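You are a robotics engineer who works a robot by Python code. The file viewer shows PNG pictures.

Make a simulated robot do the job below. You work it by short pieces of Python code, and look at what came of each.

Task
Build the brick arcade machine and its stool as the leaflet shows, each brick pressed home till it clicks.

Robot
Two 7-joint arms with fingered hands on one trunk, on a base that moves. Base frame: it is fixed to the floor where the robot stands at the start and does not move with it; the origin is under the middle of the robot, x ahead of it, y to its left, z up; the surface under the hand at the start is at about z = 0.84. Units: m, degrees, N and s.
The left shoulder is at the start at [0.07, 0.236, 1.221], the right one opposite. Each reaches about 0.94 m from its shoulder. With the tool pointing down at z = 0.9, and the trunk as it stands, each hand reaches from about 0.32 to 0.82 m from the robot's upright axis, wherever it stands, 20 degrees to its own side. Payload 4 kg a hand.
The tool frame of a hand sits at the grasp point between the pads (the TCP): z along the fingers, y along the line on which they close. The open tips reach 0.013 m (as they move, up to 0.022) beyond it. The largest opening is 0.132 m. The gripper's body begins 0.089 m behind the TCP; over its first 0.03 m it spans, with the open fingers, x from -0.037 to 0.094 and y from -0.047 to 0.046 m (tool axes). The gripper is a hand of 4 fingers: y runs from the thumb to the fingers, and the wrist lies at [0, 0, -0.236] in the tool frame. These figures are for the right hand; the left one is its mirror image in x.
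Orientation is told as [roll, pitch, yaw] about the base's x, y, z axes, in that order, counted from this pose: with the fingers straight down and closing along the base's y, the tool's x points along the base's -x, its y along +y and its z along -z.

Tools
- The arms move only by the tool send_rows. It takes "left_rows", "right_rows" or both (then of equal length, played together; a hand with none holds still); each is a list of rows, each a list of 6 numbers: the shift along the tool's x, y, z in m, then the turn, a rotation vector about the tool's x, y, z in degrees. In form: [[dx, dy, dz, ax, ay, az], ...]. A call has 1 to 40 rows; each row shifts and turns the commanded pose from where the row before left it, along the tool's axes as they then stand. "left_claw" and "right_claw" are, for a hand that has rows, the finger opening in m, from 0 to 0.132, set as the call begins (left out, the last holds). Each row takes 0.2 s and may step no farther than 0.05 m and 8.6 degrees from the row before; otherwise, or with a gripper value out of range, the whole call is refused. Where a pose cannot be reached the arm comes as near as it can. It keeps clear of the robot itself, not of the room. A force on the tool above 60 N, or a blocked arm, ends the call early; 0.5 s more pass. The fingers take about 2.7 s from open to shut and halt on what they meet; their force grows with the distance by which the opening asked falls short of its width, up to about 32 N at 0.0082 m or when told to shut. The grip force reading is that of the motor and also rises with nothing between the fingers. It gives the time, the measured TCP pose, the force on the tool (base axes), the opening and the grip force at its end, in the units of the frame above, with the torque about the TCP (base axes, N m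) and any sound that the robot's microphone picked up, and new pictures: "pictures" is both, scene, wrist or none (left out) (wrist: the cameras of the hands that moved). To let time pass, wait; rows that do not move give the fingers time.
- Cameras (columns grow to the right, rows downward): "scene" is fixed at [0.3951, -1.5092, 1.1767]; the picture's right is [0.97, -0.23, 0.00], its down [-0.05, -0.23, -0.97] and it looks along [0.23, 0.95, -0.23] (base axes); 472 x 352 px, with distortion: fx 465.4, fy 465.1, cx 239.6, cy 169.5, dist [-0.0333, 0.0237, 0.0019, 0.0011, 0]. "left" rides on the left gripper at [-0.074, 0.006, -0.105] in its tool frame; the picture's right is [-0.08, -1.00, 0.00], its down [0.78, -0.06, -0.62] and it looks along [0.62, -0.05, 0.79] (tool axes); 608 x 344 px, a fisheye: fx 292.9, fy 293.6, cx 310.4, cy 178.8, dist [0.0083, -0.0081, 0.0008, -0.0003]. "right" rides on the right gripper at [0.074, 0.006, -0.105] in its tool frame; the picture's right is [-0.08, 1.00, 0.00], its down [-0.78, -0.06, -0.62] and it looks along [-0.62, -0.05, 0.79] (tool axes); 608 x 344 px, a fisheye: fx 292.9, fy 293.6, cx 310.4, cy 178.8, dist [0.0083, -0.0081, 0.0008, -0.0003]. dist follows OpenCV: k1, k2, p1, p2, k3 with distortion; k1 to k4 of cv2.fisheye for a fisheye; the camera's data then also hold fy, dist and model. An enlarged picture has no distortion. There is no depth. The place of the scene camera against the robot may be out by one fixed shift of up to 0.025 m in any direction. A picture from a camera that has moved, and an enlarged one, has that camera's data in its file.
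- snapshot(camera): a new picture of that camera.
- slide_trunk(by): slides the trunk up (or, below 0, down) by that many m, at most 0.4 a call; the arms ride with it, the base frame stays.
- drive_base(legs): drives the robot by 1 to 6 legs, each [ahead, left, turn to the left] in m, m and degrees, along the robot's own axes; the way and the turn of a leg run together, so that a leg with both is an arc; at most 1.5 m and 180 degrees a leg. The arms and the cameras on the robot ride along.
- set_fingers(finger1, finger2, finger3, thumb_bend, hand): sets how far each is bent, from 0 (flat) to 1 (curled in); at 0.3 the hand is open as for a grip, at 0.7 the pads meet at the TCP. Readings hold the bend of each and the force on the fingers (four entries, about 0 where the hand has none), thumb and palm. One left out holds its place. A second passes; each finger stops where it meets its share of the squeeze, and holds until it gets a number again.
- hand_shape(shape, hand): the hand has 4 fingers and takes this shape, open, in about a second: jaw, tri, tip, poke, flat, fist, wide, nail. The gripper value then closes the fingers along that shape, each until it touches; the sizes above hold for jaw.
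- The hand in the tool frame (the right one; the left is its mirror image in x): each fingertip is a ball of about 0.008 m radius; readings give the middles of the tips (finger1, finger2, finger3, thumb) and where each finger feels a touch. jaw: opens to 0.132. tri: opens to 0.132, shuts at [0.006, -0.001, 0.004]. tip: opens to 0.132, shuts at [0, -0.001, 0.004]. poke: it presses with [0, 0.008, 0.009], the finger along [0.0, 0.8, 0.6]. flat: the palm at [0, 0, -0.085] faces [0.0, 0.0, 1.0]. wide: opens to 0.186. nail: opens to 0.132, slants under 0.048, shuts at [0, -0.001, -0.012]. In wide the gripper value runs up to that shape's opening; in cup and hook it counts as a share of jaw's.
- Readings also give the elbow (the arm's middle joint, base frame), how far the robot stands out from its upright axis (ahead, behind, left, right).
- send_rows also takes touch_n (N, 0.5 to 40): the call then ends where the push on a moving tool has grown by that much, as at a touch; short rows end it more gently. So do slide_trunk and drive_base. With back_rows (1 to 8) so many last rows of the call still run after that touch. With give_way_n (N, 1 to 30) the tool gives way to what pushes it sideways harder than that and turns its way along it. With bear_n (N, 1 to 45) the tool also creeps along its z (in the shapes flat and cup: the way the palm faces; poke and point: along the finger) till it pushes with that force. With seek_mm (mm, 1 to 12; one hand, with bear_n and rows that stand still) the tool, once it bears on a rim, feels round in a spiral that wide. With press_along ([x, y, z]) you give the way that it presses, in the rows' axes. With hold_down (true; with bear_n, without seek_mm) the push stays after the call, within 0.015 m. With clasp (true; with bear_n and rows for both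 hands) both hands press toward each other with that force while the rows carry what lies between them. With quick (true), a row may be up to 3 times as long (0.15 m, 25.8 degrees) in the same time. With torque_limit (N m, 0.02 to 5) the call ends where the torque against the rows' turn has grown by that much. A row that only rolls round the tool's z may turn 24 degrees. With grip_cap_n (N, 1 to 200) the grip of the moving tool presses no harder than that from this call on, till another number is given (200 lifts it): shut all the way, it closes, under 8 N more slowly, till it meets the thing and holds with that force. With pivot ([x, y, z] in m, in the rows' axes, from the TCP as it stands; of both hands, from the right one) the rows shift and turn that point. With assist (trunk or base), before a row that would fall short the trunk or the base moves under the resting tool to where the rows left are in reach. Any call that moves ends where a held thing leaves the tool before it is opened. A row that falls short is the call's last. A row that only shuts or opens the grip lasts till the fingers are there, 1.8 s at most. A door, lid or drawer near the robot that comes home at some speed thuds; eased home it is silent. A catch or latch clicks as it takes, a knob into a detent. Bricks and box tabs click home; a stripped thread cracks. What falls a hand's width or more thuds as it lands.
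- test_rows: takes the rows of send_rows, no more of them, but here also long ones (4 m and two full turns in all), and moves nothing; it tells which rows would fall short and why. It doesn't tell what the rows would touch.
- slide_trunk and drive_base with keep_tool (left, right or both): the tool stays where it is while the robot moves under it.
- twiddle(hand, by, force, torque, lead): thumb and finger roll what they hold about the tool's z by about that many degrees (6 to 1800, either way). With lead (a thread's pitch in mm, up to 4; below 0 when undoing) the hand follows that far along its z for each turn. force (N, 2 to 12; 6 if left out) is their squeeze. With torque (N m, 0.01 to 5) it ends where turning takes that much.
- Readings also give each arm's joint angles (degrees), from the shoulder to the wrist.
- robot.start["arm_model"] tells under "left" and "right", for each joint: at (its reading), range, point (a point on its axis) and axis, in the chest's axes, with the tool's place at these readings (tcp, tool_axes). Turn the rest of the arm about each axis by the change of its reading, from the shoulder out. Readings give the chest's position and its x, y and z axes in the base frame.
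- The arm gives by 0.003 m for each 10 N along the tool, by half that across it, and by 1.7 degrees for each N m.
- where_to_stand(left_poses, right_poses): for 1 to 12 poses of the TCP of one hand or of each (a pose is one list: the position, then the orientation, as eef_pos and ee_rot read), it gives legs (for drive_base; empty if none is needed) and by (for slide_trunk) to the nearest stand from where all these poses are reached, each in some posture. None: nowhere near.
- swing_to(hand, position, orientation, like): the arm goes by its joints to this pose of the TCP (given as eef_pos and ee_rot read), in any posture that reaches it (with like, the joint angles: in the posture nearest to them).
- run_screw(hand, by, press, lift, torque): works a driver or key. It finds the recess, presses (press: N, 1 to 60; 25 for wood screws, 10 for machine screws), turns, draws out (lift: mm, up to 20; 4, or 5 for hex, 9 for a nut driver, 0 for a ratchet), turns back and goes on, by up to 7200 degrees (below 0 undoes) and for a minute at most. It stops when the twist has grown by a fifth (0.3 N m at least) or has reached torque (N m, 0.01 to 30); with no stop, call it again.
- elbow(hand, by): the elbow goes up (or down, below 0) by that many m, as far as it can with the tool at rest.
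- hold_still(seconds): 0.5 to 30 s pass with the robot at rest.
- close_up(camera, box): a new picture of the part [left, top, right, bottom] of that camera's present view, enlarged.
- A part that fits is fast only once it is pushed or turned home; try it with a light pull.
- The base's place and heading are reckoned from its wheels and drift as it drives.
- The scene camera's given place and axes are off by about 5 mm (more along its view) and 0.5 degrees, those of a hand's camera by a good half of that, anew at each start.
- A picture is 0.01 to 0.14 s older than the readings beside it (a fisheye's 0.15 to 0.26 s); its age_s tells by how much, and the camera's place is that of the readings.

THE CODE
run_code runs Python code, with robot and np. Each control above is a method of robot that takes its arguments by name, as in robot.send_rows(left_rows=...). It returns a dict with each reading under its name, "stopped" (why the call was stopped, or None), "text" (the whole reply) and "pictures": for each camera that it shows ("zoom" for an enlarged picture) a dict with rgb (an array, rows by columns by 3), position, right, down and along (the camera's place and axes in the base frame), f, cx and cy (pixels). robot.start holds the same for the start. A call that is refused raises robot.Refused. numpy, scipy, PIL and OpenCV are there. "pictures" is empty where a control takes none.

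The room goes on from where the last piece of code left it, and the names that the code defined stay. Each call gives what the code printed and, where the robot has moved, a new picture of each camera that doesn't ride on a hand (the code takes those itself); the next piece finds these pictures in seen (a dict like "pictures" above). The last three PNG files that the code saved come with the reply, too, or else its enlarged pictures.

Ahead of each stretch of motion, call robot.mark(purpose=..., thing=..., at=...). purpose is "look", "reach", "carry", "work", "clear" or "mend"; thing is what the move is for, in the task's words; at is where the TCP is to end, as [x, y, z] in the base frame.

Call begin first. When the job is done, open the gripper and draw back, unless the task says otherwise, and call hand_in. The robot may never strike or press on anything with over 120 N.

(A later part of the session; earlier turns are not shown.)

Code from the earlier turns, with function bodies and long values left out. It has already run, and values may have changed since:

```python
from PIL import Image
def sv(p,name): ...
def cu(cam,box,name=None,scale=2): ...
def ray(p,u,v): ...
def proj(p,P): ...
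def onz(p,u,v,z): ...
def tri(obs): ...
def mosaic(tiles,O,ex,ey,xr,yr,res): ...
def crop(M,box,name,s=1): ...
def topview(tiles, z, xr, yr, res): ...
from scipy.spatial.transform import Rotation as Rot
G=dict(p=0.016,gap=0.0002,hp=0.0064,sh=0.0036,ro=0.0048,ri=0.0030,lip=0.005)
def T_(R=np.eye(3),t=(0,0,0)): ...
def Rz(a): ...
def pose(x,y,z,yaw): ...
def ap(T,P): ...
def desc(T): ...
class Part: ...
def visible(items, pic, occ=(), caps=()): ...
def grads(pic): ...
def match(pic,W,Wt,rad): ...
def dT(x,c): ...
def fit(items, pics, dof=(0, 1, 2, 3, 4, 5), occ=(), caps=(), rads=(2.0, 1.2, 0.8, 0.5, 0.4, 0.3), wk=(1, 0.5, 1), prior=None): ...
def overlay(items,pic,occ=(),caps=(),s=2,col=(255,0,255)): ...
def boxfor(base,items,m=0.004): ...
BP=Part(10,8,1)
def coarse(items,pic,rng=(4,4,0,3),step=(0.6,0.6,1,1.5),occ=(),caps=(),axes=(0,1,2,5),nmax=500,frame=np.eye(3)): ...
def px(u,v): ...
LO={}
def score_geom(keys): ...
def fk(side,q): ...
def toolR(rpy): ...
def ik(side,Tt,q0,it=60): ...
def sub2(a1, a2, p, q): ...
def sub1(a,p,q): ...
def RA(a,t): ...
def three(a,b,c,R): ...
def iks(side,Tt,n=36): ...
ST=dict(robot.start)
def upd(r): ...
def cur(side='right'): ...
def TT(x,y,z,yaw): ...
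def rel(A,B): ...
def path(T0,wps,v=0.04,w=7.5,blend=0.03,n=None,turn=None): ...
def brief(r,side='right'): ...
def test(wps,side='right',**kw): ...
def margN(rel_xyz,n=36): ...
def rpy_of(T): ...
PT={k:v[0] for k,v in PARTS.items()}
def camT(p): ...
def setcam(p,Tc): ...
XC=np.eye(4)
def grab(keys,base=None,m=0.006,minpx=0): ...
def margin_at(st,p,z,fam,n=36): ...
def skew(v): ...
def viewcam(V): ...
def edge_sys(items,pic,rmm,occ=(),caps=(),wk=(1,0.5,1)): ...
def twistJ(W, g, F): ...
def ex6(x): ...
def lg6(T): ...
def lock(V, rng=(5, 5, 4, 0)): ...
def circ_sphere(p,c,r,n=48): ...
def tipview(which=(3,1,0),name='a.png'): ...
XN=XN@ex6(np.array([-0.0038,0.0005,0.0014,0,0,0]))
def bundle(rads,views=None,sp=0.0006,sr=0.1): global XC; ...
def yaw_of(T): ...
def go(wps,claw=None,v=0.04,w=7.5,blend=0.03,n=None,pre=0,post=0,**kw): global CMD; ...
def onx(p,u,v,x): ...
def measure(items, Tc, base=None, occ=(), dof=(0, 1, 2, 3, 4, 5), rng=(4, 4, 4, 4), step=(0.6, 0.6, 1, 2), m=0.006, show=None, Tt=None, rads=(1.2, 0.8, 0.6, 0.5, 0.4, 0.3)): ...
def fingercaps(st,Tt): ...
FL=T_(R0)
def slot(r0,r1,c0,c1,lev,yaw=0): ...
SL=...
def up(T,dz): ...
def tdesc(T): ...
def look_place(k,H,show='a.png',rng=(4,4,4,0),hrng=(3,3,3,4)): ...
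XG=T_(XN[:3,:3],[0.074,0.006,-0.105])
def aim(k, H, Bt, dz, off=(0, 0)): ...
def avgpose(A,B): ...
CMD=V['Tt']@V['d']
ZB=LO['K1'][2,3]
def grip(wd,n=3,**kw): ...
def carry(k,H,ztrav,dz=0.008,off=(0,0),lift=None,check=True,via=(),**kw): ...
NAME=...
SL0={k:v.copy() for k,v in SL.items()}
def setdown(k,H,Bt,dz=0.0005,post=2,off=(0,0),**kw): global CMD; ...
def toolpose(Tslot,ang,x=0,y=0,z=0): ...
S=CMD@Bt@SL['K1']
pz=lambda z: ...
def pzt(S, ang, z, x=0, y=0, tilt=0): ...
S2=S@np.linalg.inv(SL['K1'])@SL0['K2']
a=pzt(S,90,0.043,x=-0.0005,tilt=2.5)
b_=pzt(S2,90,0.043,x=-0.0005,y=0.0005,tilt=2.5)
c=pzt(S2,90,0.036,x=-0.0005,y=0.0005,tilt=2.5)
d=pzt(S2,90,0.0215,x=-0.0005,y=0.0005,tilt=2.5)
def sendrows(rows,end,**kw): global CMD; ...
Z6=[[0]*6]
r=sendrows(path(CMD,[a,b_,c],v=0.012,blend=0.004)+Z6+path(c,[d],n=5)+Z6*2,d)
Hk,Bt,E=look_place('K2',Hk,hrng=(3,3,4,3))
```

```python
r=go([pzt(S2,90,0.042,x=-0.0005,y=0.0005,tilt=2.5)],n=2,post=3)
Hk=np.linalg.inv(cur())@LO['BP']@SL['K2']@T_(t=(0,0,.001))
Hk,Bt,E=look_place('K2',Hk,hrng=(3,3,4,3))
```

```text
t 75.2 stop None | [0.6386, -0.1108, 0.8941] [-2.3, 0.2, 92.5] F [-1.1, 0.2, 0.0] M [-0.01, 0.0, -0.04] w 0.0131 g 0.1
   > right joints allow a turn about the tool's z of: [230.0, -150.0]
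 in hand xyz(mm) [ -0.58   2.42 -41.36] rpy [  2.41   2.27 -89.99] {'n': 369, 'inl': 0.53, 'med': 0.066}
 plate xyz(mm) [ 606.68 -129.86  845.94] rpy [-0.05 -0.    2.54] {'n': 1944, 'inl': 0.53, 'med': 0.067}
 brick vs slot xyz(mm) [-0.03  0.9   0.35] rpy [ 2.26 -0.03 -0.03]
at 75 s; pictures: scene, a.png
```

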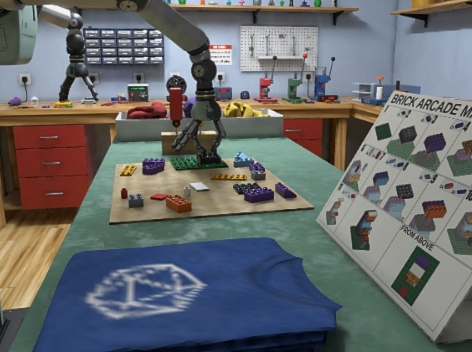

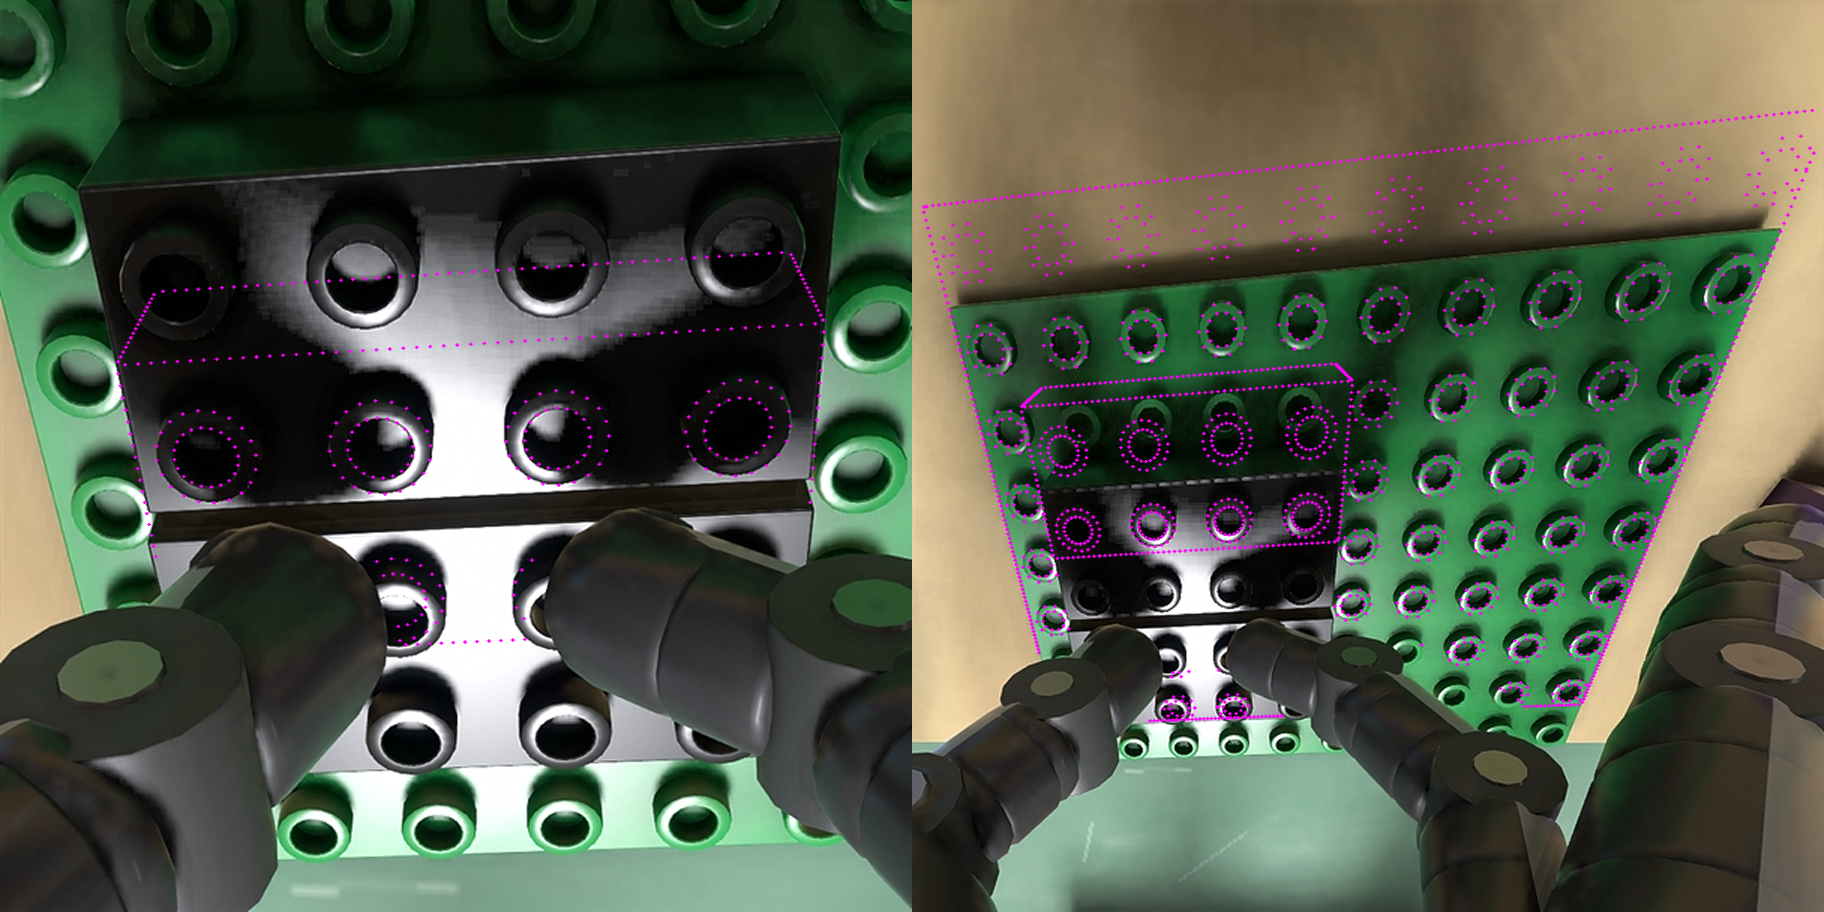

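```python
LO['BP']=T_(t=(-0.001,0.0145,0))@LO['BP']
Hk=np.linalg.inv(cur())@LO['BP']@SL['K2']@T_(t=(0,0,.001))
Hk,Bt,E=look_place('K2',Hk,hrng=(3,3,4,3))
z=cu('scene',[150,125,249,199],'b.png',2)
```

```text
in hand xyz(mm) [ 14.5    2.26 -40.11] rpy [ -3.79   1.69 -90.37] {'n': 240, 'inl': 0.67, 'med': 0.055}
 plate xyz(mm) [ 605.94 -113.88  845.86] rpy [-0.14  0.04  2.59] {'n': 1977, 'inl': 0.78, 'med': 0.074}
 brick vs slot xyz(mm) [ 0.13 -0.05  1.68] rpy [-3.84 -0.65 -0.46]
at 75 s; pictures: a.png, b.png
```

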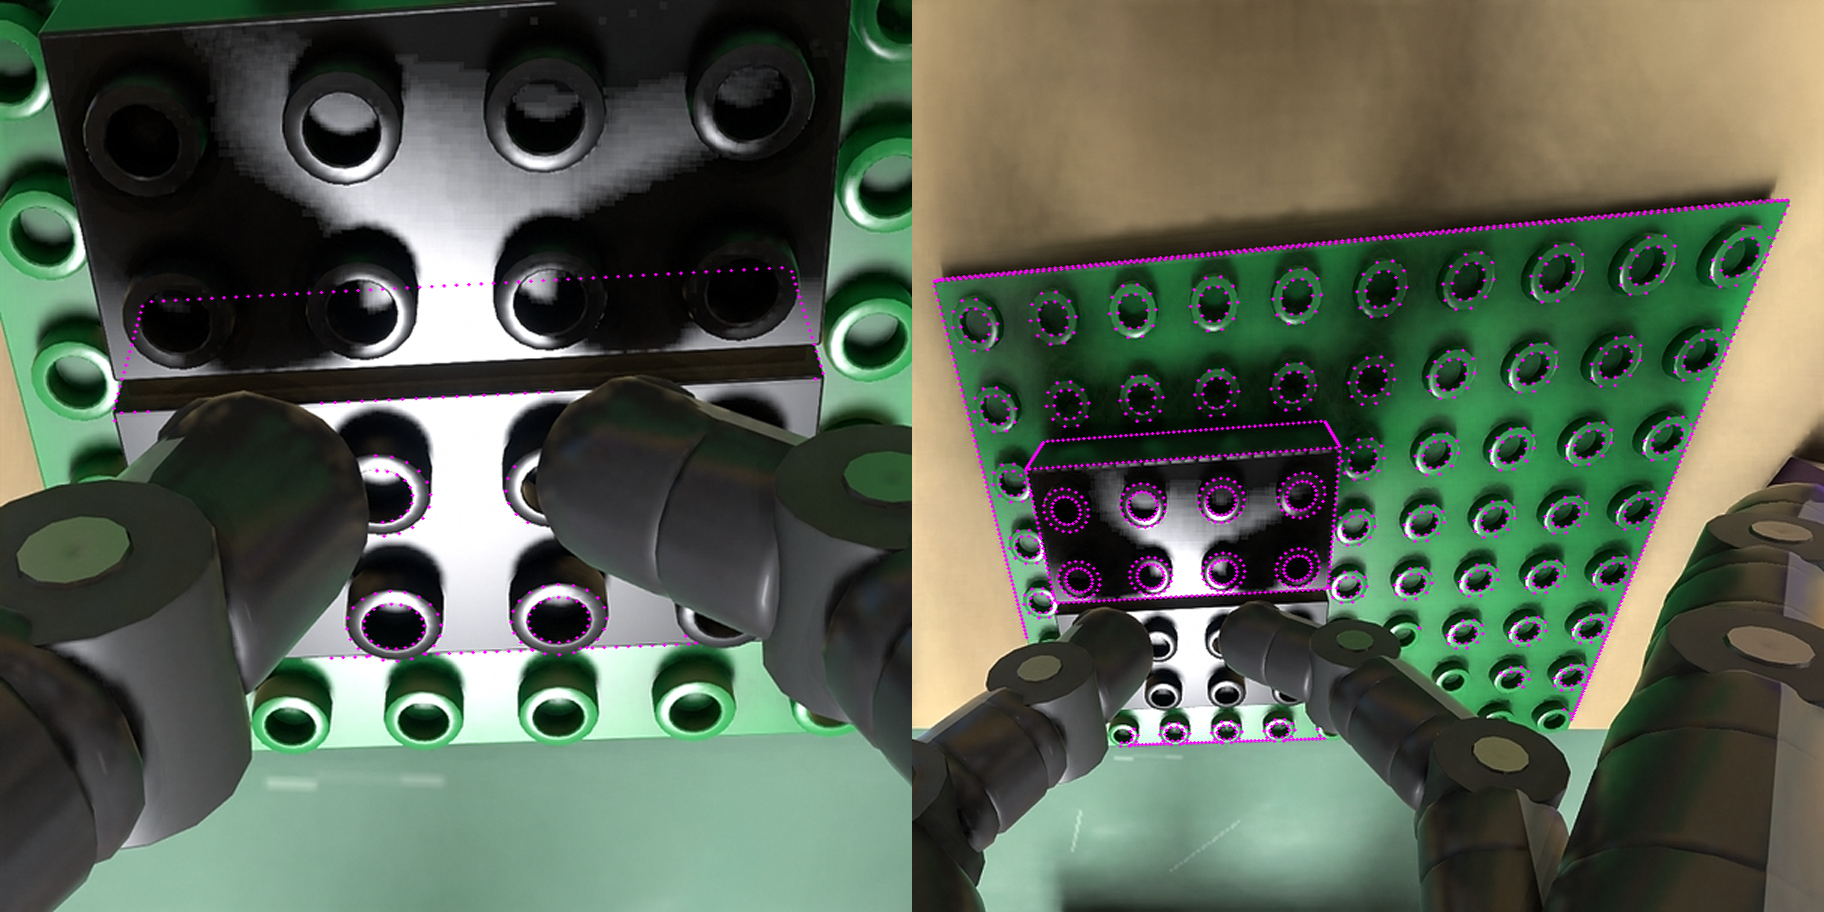

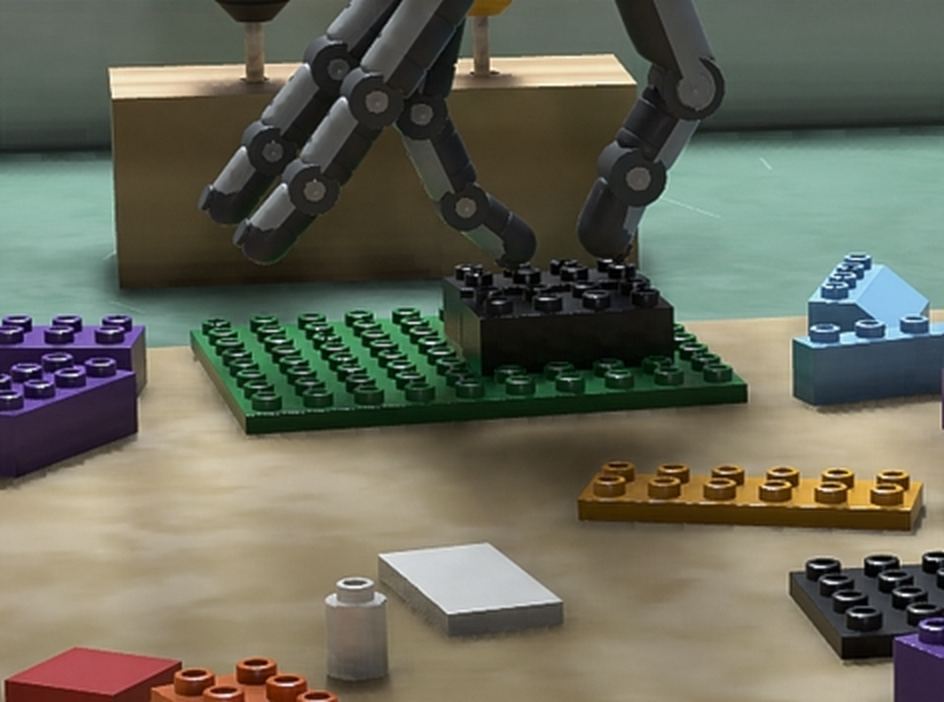

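```python
Bw=cur()@Bt;LO['BP']=pose(Bw[0,3],Bw[1,3],ZB,yaw_of(Bw))
S2=CMD@Bt@SL['K2']
robot.mark(purpose='work',thing='first black brick',at=pzt(S2,90,0.032)[:3,3].tolist())
b_=pzt(S2,90,0.0425,x=-0.0005,y=0.0007,tilt=2.5);d=pzt(S2,90,0.0215,x=-0.0005,y=0.0007,tilt=2.5)
r=sendrows(path(CMD,[b_],n=2)+Z6+path(b_,[d],n=7)+Z6*2,d)
Hk=np.linalg.inv(cur())@LO['BP']@SL['K2']
Hk,Bt,E=look_place('K2',Hk,hrng=(3,3,4,3))
```

```text
t 78.1 stop None | [0.635, -0.0958, 0.8837] [-3.0, 0.4, 92.2] F [-0.8, -2.8, 19.9] M [-0.02, -0.14, 0.04] w 0.0173 g 7.6
   > right joints allow a turn about the tool's z of: [230.0, -150.0]
   > heard: click
  mean [-1.13, -1.88, 20.77] ff [0.0, 10.7, 0.1, 0.0, 12.1, 0.0] [0.0001, 0.0133, 0.0033] [-0.0002, -0.0148, 0.002]
 in hand xyz(mm) [  0.16   1.28 -31.16] rpy [  0.24   2.49 -90.03] {'n': 309, 'inl': 0.66, 'med': 0.062}
 plate xyz(mm) [ 604.04 -113.5   846.25] rpy [-0.23 -0.1   2.42] {'n': 1887, 'inl': 0.84, 'med': 0.07}
 brick vs slot xyz(mm) [ 0.05  0.3  -0.13] rpy [ 0.07 -0.4  -0.25]
at 78 s; pictures: scene, a.png
```

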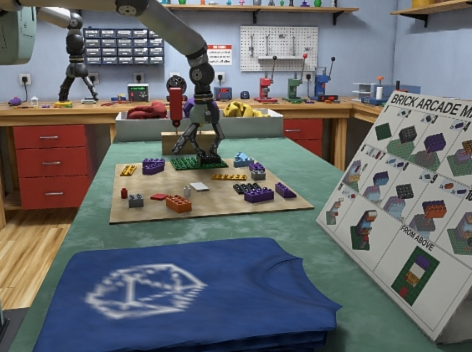

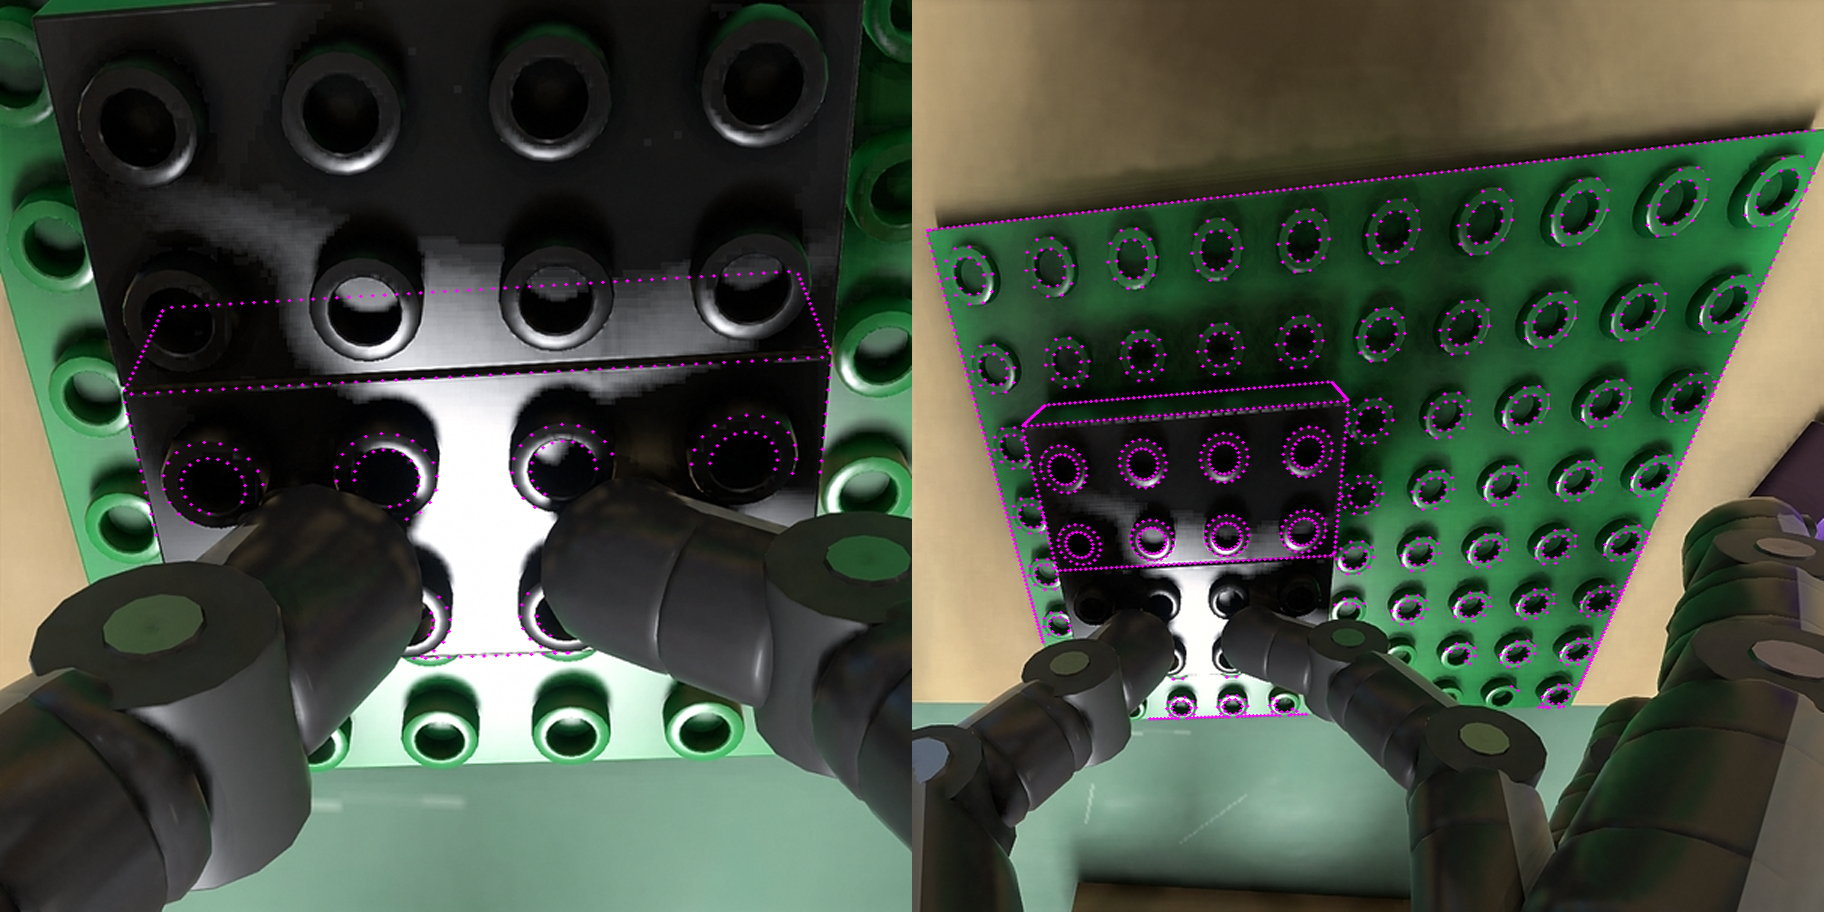

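```python
BUILT=['K1','K2']
a=pzt(S2,90,0.0305,x=-0.0005,y=0.0007,tilt=2.5)
c=a.copy();c[:3,:3]=Rz(-2.5)@a[:3,:3];c[:3,3]+=[0.005,-0.056,0]
robot.mark(purpose='mend',thing='green base plate',at=c[:3,3].tolist())
r=sendrows(path(CMD,[a],n=2)+Z6+path(a,[c],v=0.011)+Z6,c)
r=go([up(CMD,0.02)],n=3,post=2,claw=0.018)
LO['BP']=pose(0.609,-0.168,ZB,0)
def look_plate(rng=(7,7,3,4),show='a.png',extra=()):
    base=robot.snapshot(camera='right')['pictures']['right'];Bt=np.linalg.inv(cur())@LO['BP']
    D,i2,im2=measure([(BP,Bt)]+[(PT[j],Bt@SL[j]) for j in BUILT],XN@XC,base,rng=rng,step=(.7,.7,1,1),m=0.002);Bt=D@Bt
    Bw=cur()@Bt;LO['BP']=pose(Bw[0,3],Bw[1,3],ZB,yaw_of(Bw));print(' plate',desc(Bw),i2)
    if show: Image.fromarray(im2).save(show)
    return Bt
Bt=look_plate()
```

```text
t 80.7 stop None | [0.6422, -0.1498, 0.8841] [-2.8, 0.1, 90.3] F [-0.5, 2.1, 3.7] M [0.01, -0.01, -0.01] w 0.0135 g 0.8
   > right joints allow a turn about the tool's z of: [230.0, -150.0]
  mean None ff [0.0, 2.5, 0.0, 0.0, 2.4, 0.0] [0.0004, 0.012, 0.0036] [-0.0001, -0.0135, 0.0024]
t 81.9 stop None | [0.6423, -0.1512, 0.903] [-2.7, 0.2, 90.3] F [0.7, -1.0, -0.6] M [0.0, -0.01, 0.0] w 0.0172 g 0.1
   > right joints allow a turn about the tool's z of: [220.0, -150.0]
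 plate xyz(mm) [ 612.46 -167.43  846.34] rpy [-0.17 -0.03 -0.08] {'n': 2271, 'inl': 0.79, 'med': 0.078}
at 82 s; pictures: scene, a.png
```

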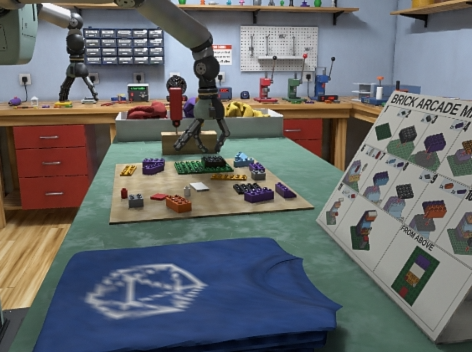

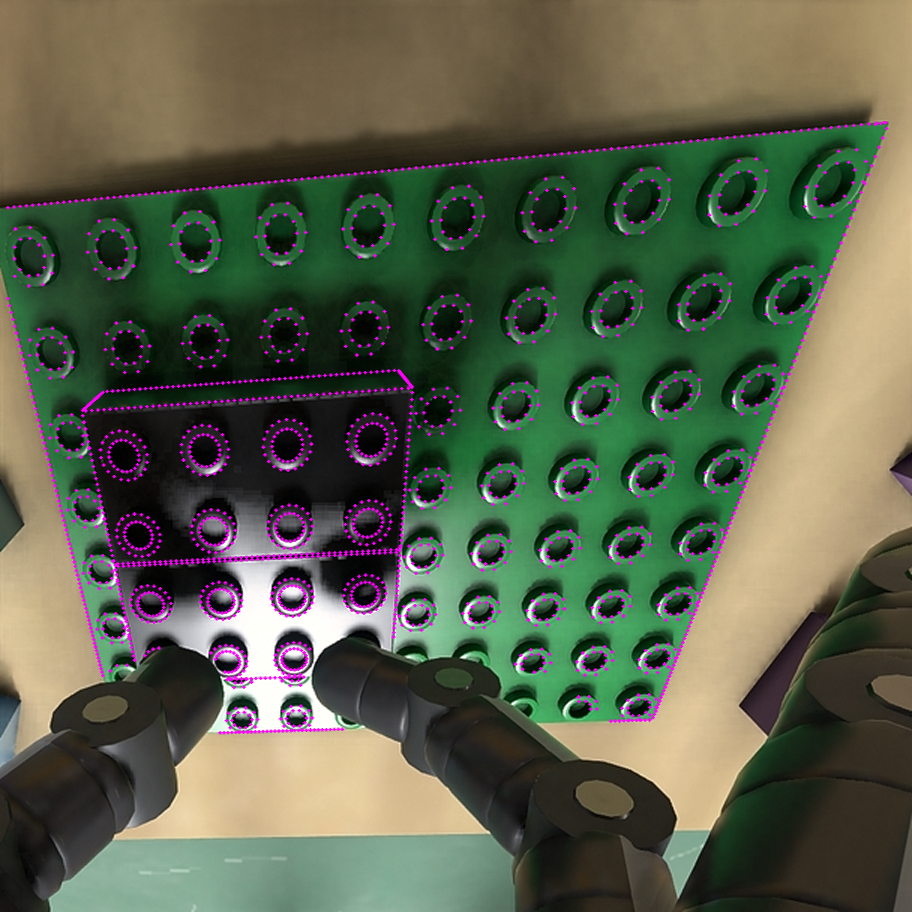

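```python
SL['P2'],SL['P1']=SL0['P1'].copy(),SL0['P2'].copy()
def hand_spheres(wd,crept=False):
    yf=wd/2+0.008;yt=wd/2+0.0095;I=np.interp
    chains=[([(0,yf,.005),(0,I(yf,[.008,.031,.074],[.028,.0476,.074]),I(yf,[.008,.031,.074],[-.009,-.013,-.018])),(0,I(yf,[.008,.031,.074],[.046,.053,.06]),-.046),(0,.03,-.088)],[.008,.010,.011,.011],'finger'),
      ([(0,-yt,.0035),(0,-I(yt,[.01,.038,.076],[.022,.045,.072]),-.0175),(0,-I(yt,[.01,.038,.076],[.045,.056,.058]),-.049),(0,-.03,-.09)],[.0095,.0125,.014,.014],'thumb')]
    for x in(.023,-.023):
        chains.append(([(x,.102,-.0115),(x,.090,-.031),(x,.067,-.056),(x,.035,-.09)],[.008,.010,.011,.011],'spare'))
        if crept: chains.append(([(x,.080,.003),(x,.077,-.02),(x,.061,-.048),(x,.033,-.09)],[.008,.010,.011,.011],'crept'))
    out=[]
    for ch,rr,nm in chains:
        ch=np.array(ch)
        for u in np.linspace(0,3,19): out.append(([I(u,range(4),ch[:,k]) for k in range(3)],I(u,range(4),rr),nm))
    out+=[([.074,.006,-.112],.02,'cam'),([-.05,0,-.115],.014,'box'),([0,0,-.125],.042,'palm')]
    return np.array([o[0] for o in out]),np.array([o[1] for o in out]),[o[2] for o in out]
def dist_part(p,P):
    if p.kind=='round': q=np.c_[np.maximum(np.hypot(P[:,0],P[:,1])-p.a,0),np.maximum(abs(P[:,2]-p.h/2)-p.h/2,0)]
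    else: q=np.maximum(abs(P-[0,0,p.h/2])-[p.a,p.b,p.h/2],0)
    d=np.linalg.norm(q,axis=1)
    if len(p.studs):
        rr=np.maximum(np.hypot(P[:,0,None]-p.studs[:,0],P[:,1,None]-p.studs[:,1])-G['ro'],0);zz=np.maximum(P[:,2,None]-p.h-G['sh'],0)
        d=np.minimum(d,np.hypot(rr,zz).min(1))
    return d
def world(skip=()):
    it=[(k,PT[k],LO['BP']@SL[k] if k in BUILT else LO[k]) for k in PT if k not in skip];return it
def clearance(Tt,wd,skip=(),crept=False,n=3):
    P,R,nm=hand_spheres(wd,crept);P=ap(Tt,P);res=[]
    for k,p,T in world(skip):
        d=dist_part(p,ap(np.linalg.inv(T),P))-R;i=d.argmin();res.append((round(d[i]*1000,1),k,nm[i]))
    return [(float(a),b,c) for a,b,c in sorted(res)[:n]]
def width_of(k,ang): return 2*(PT[k].b if ang%180==0 else PT[k].a)
for k in('P2','P1'):
    for ang in(0,180):
        T=toolpose(LO[k],ang,z=0.016);print(k,ang,'yaw',round(rpy_of(T)[2]),clearance(T,width_of(k,ang)+0.012,[k]),clearance(T,width_of(k,ang),[k],True))
for k in('Y1','Y2'):
    for ang in(90,-90):
        T=toolpose(LO[k],ang,z=0.013);print(k,ang,'yaw',round(rpy_of(T)[2]),clearance(T,width_of(k,ang)+0.012,[k,'P1','P2']),clearance(T,width_of(k,ang),[k,'P1','P2'],True))
```

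```text
P2 0 yaw 77 [(7.5, 'BP', 'thumb'), (13.9, 'Y2', 'finger'), (40.2, 'P1', 'thumb')] [(-1.7, 'Y2', 'crept'), (12.9, 'BP', 'thumb'), (37.9, 'P1', 'thumb')]
P2 180 yaw -103 [(9.0, 'BP', 'spare'), (12.6, 'Y2', 'thumb'), (37.7, 'K2', 'spare')] [(-4.5, 'BP', 'crept'), (13.8, 'Y2', 'thumb'), (37.7, 'K2', 'spare')]
P1 0 yaw -39 [(2.0, 'P2', 'finger'), (9.6, 'BP', 'spare'), (25.5, 'Y2', 'thumb')] [(-8.7, 'P2', 'crept'), (-1.4, 'BP', 'crept'), (28.1, 'Y2', 'thumb')]
P1 180 yaw 141 [(2.7, 'P2', 'thumb'), (26.7, 'Y2', 'finger'), (28.9, 'BP', 'thumb')] [(6.9, 'P2', 'thumb'), (11.9, 'Y2', 'crept'), (32.1, 'BP', 'thumb')]
Y1 90 yaw 70 [(-8.3, 'G1', 'thumb'), (17.4, 'BP', 'spare'), (37.8, 'P3', 'thumb')] [(-3.7, 'G1', 'thumb'), (17.4, 'BP', 'spare'), (37.8, 'TW', 'crept')]
Y1 -90 yaw -110 [(-7.4, 'G1', 'finger'), (28.8, 'P3', 'spare'), (40.3, 'KP', 'spare')] [(-8.7, 'G1', 'crept'), (20.4, 'P3', 'crept'), (32.3, 'KP', 'crept')]
Y2 90 yaw 170 [(114.0, 'BP', 'cam'), (138.1, 'RR', 'spare'), (156.8, 'K1', 'cam')] [(114.0, 'BP', 'cam'), (138.1, 'RR', 'spare'), (156.8, 'K1', 'cam')]
Y2 -90 yaw -10 [(98.0, 'BP', 'spare'), (175.5, 'RR', 'thumb'), (179.4, 'K2', 'spare')] [(94.8, 'BP', 'crept'), (177.5, 'K2', 'crept'), (179.7, 'RR', 'thumb')]
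at 82 s; pictures: none, as the robot has not moved
```

```python
def reach(k,ang,ztrav,zh=0.047,extra=0.012,xy=(0,0),lift=None,via=(),claw=None,**kw):
    T=toolpose(LO[k],ang,xy[0],xy[1],zh);a=CMD.copy();a[2,3]=max(ztrav if lift is None else lift,CMD[2,3]);c=T.copy();c[2,3]=max(ztrav,T[2,3]+0.001)
    wps=([a] if a[2,3]-CMD[2,3]>0.002 else [])+[*via,c,T]
    t=robot.test_rows(right_rows=path(CMD,wps))['text']
    if not t.startswith('every'): print(t);return None
    robot.mark(purpose='reach',thing=NAME[k],at=toolpose(LO[k],ang,xy[0],xy[1],0.016)[:3,3].tolist())
    return go(wps,claw=claw or width_of(k,ang)+extra,post=3,**kw)
def look_pick(k,show='a.png'):
    # pose of the loose part in the frame of my commands
    global CMD
    base=robot.snapshot(camera='right')['pictures']['right'];p=PT[k]
    Tt=avgpose(cur(),camT(base)@np.linalg.inv(XG));CMD=Tt
    D,i,im=measure([(p,LO[k])],Tt@XN@XC,base,dof=(0,1,2) if p.kind=='round' else (0,1,2,5),rng=(5,5,3,0 if p.kind=='round' else 3),step=(.6,.6,1,1.5),show=show,m=0.008)
    T=D@LO[k];print(' part',desc(T),i,'moved',np.round((T[:3,3]-LO[k][:3,3])*1000,1));return T
def pick(k,T,ang,z=0.016,cap=5,xy=(0,0),tilt=0):
    g=pzt(T,ang,z,xy[0],xy[1],tilt)
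    go([g],v=0.013)
    r=grip(0.0,n=1,grip_cap_n=cap)
    H=np.linalg.inv(CMD)@T;H=T_(t=(0,0,0.003))@H
    return H
def inhand(k,H,show='b.png',rng=(3,3,5,3)):
    p=PT[k];D,i,im=measure([(p,H)],XN@XC,rng=rng if p.kind!='round' else (*rng[:3],0),dof=(0,1,2,3,4) if p.kind=='round' else (0,1,2,3,4,5),show=show,m=0.008);H=D@H;print(' in hand',desc(FL@H),i);return H
r=reach('P2',0,0.906);print(r['right_joint angles'])
Tp=look_pick('P2')
```

```text
t 83.8 stop None | [0.468, -0.1064, 0.8944] [0.1, -0.1, 77.3] F [-0.2, 0.0, 0.1] M [-0.02, 0.01, -0.02] w 0.0753 g 0.0
   > right joints allow a turn about the tool's z of: [170.0, -180.0]
[92.0, 24.5, -116.5, 104.0, -64.4, -4.2, 0.8]
 part xyz(mm) [ 470.54 -109.52  846.26] rpy [ 0.    0.   77.33] {'n': 561, 'inl': 0.85, 'med': 0.069} moved [-0.3 -0.1 -0.1]
at 84 s; pictures: scene, a.png
```

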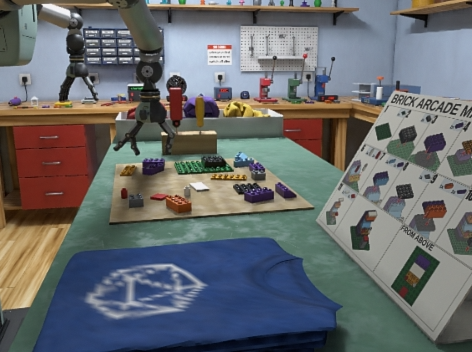

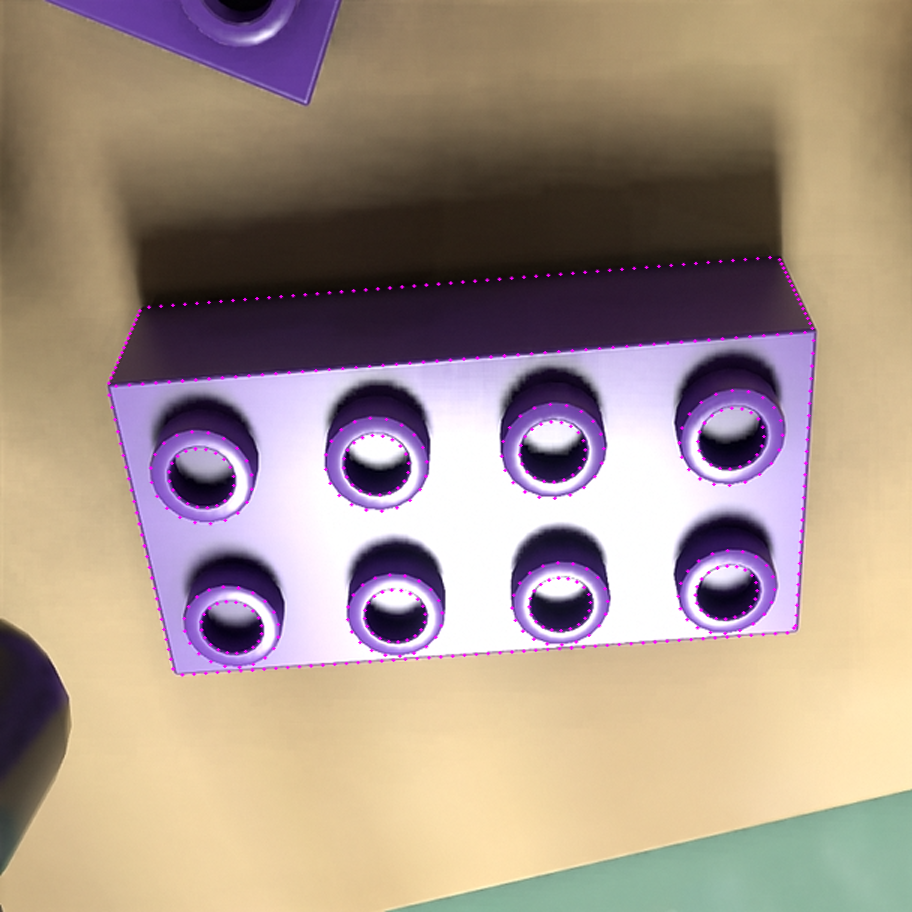

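```python
Hk=pick('P2',Tp,0)
Hk=inhand('P2',Hk,show=None)
if 0.003<ST['right_grip_force'] and ST['right_gripper_width']>0.045:
    r=carry('P2',Hk,0.915,dz=0.010)
    if r: Hk,Bt,E=look_place('P2',Hk,hrng=(3,3,5,4))
```

```text
t 85.1 stop None | [0.4715, -0.1101, 0.8619] [-0.2, 0.2, 77.2] F [0.7, -0.3, -0.2] M [0.03, 0.0, 0.0] w 0.0753 g 0.0
   > right joints allow a turn about the tool's z of: [180.0, -180.0]
t 86.5 stop None | [0.4731, -0.1103, 0.8647] [-0.3, 0.1, 77.2] F [1.4, -1.2, 5.2] M [0.03, -0.01, 0.01] w 0.0545 g 2.6
   > right joints allow a turn about the tool's z of: [180.0, -180.0]
  mean [0.24, 0.01, 1.61] ff [0.0, 0.0, 0.0, 0.0, 0.0, 0.0] [[0.0227, 0.1022, -0.0113], [-0.0008, 0.0358, 0.0062], [-0.0224, 0.1029, -0.0117], [0.0001, -0.0381, 0.0039]] None
 in hand xyz(mm) [ -0.18   0.2  -17.56] rpy [ 0.39  0.2  -0.  ] {'n': 527, 'inl': 0.94, 'med': 0.072}
t 89.9 stop None | [0.6637, -0.1689, 0.8998] [-0.6, -0.5, -0.1] F [0.5, 0.3, -0.2] M [0.03, 0.03, 0.05] w 0.0521 g 5.4
   > right joints allow a turn about the tool's z of: [150.0, -230.0]
 in hand xyz(mm) [  0.1   -0.41 -18.43] rpy [-1.18 -0.26  0.04] {'n': 524, 'inl': 0.98, 'med': 0.034}
 plate xyz(mm) [ 612.43 -165.8   845.7 ] rpy [ 0.16  0.18 -0.27] {'n': 1597, 'inl': 0.79, 'med': 0.082}
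 brick vs slot xyz(mm) [ 3.43 -3.36 10.24] rpy [-1.94 -0.94  0.22]
at 90 s; pictures: scene, a.png
```

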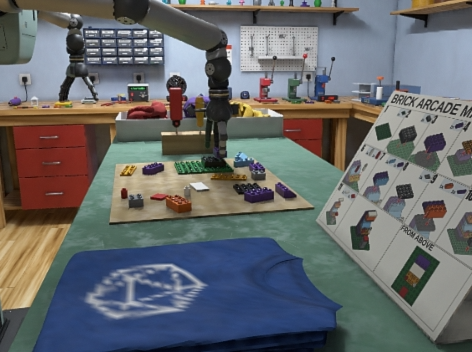

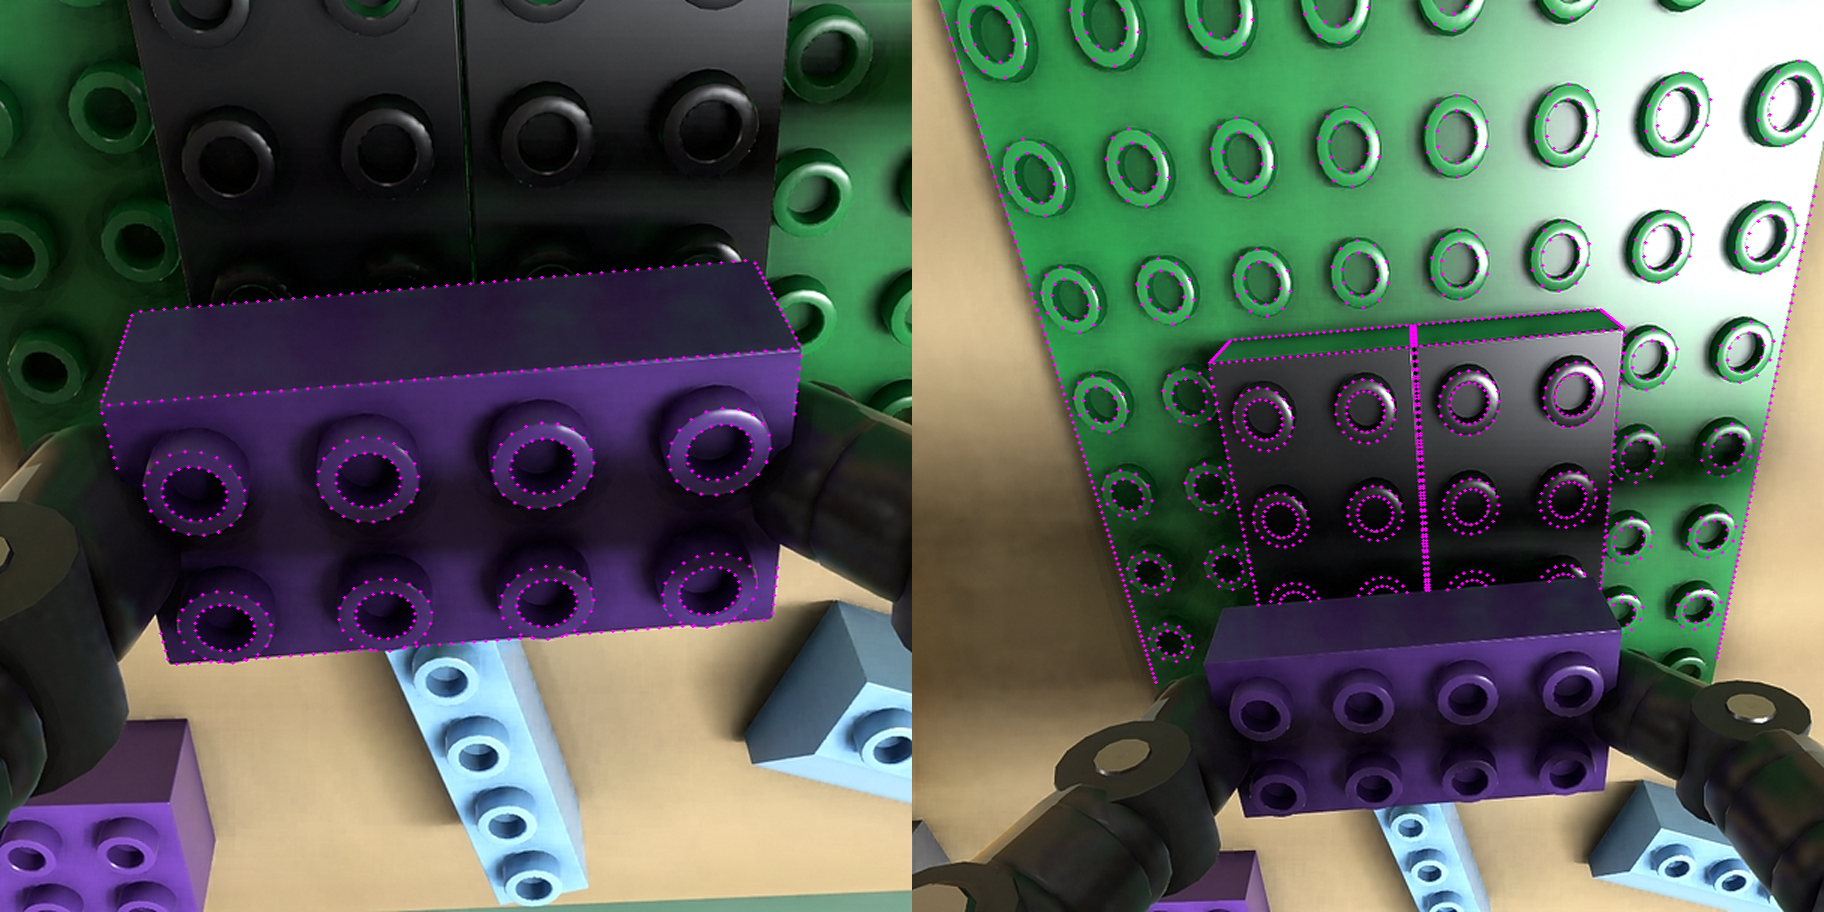

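```python
def align(k,H,Bt,dz=0.0066,tol=0.0009,off=(0,0),tries=3,show=None):
    for i in range(tries):
        go([aim(k,H,Bt,dz,off)],n=2,post=3)
        H,Bt,E=look_place(k,H,show=show,hrng=(1.5,1.5,2,2))
        if np.hypot(E[0,3]-off[0],E[1,3]-off[1])<tol: break
    return H,Bt,E
def setdown(k,H,Bt,dz=-0.001,post=3,off=(0,0),n=4,**kw):
    a=aim(k,H,Bt,0.0052,off);c=aim(k,H,Bt,dz,off)
    return sendrows(path(CMD,[a],n=1)+path(a,[c],n=n-1)+Z6*post,c,**kw)
Hk,Bt,E=align('P2',Hk,Bt)
Sfree=CMD@Bt@SL['P2']
r=setdown('P2',Hk,Bt)
Hk,Bt,E=look_place('P2',Hk,hrng=(3,3,4,3))
```

```text
t 91.0 stop None | [0.6597, -0.1661, 0.8967] [1.3, 0.6, 0.1] F [-0.7, 0.0, -0.4] M [0.04, -0.01, 0.01] w 0.0521 g 5.1
   > right joints allow a turn about the tool's z of: [150.0, -230.0]
 in hand xyz(mm) [  0.12  -0.42 -18.41] rpy [-1.24 -0.29  0.02] {'n': 524, 'inl': 0.96, 'med': 0.033}
 plate xyz(mm) [ 612.03 -166.45  847.16] rpy [ 0.03  0.22 -0.16] {'n': 1527, 'inl': 0.8, 'med': 0.079}
 brick vs slot xyz(mm) [-0.53  0.5   5.71] rpy [0.03 0.09 0.27]
t 92.5 stop None | [0.6603, -0.1671, 0.891] [1.3, 0.7, -0.5] F [-0.2, -0.8, 5.6] M [0.06, 0.03, 0.0] w 0.0521 g 5.2
   > right joints allow a turn about the tool's z of: [150.0, -230.0]
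  mean [-0.02, -0.36, 5.36] ff [0.0, 5.4, 0.1, 0.1, 5.9, 0.0] [-0.0002, 0.0337, 0.0054] [0.0009, -0.0365, 0.0029]
 in hand xyz(mm) [  0.26  -0.26 -16.86] rpy [-1.23 -0.78  0.21] {'n': 523, 'inl': 0.96, 'med': 0.032}
 plate xyz(mm) [ 612.16 -166.69  845.32] rpy [ 0.12  0.34 -0.3 ] {'n': 1529, 'inl': 0.81, 'med': 0.077}
 brick vs slot xyz(mm) [0.03 0.02 3.5 ] rpy [-0.04 -0.42 -0.  ]
at 93 s; pictures: scene, a.png
```

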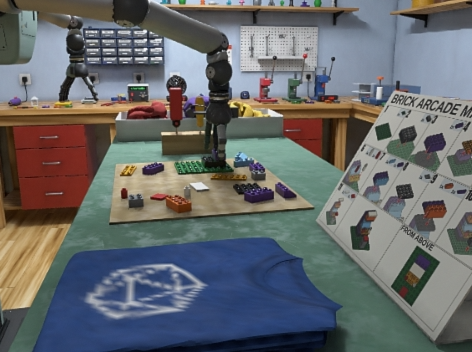

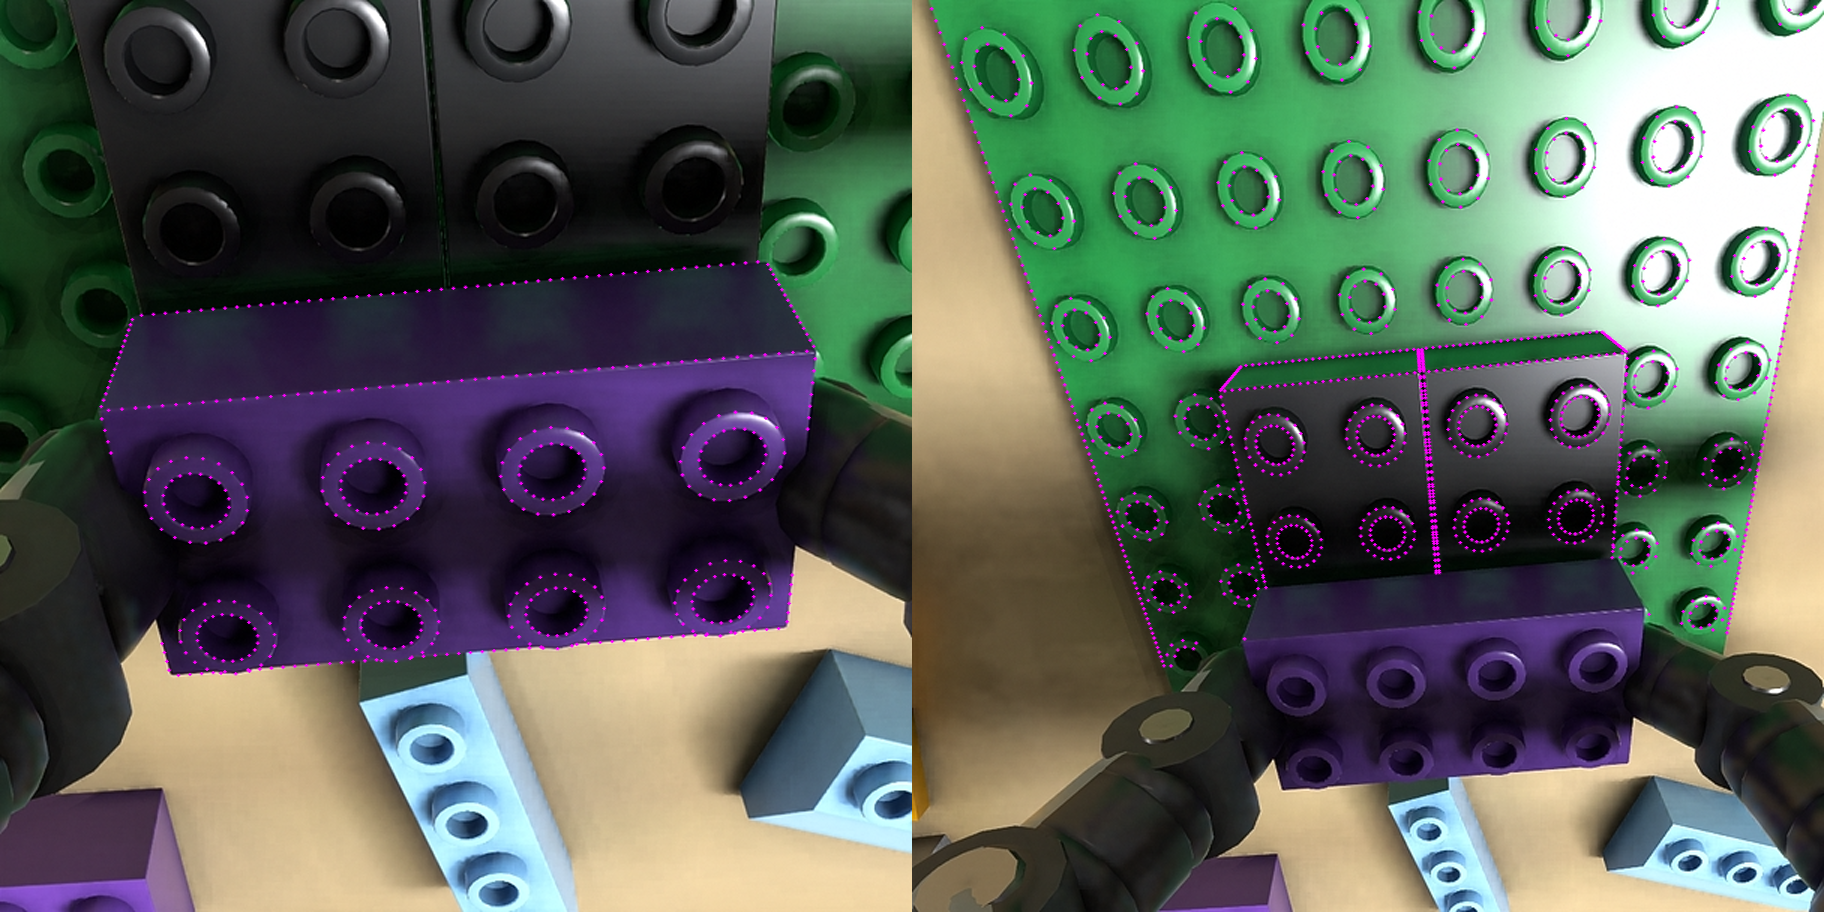

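```python
robot.mark(purpose='work',thing=NAME['P2'],at=(Sfree@np.linalg.inv(Hk))[:3,3].tolist())
c=up(CMD,-0.008)
r=sendrows(Z6+path(CMD,[c],n=4)+Z6*2,c,grip_cap_n=25)
Hk,Bt,E=look_place('P2',Hk,hrng=(3,3,6,3))
```

```text
t 94.0 stop None | [0.6592, -0.1677, 0.8903] [1.4, 0.4, -0.7] F [-1.4, -0.7, 16.6] M [-0.01, 0.04, 0.02] w 0.0509 g 24.5
   > right joints allow a turn about the tool's z of: [160.0, -230.0]
  mean [-0.99, -1.24, 17.04] ff [0.0, 26.3, 0.0, 0.1, 27.4, 0.0] [-0.0002, 0.0332, 0.0056] [-0.0003, -0.0346, 0.0029]
 in hand xyz(mm) [ -0.08   0.28 -15.34] rpy [-1.36  0.3   0.22] {'n': 515, 'inl': 0.96, 'med': 0.034}
 plate xyz(mm) [ 610.86 -166.61  846.58] rpy [ 0.2   0.21 -0.44] {'n': 1524, 'inl': 0.8, 'med': 0.079}
 brick vs slot xyz(mm) [0.06 0.04 2.97] rpy [-0.17  0.48 -0.03]
at 94 s; pictures: scene, a.png
```

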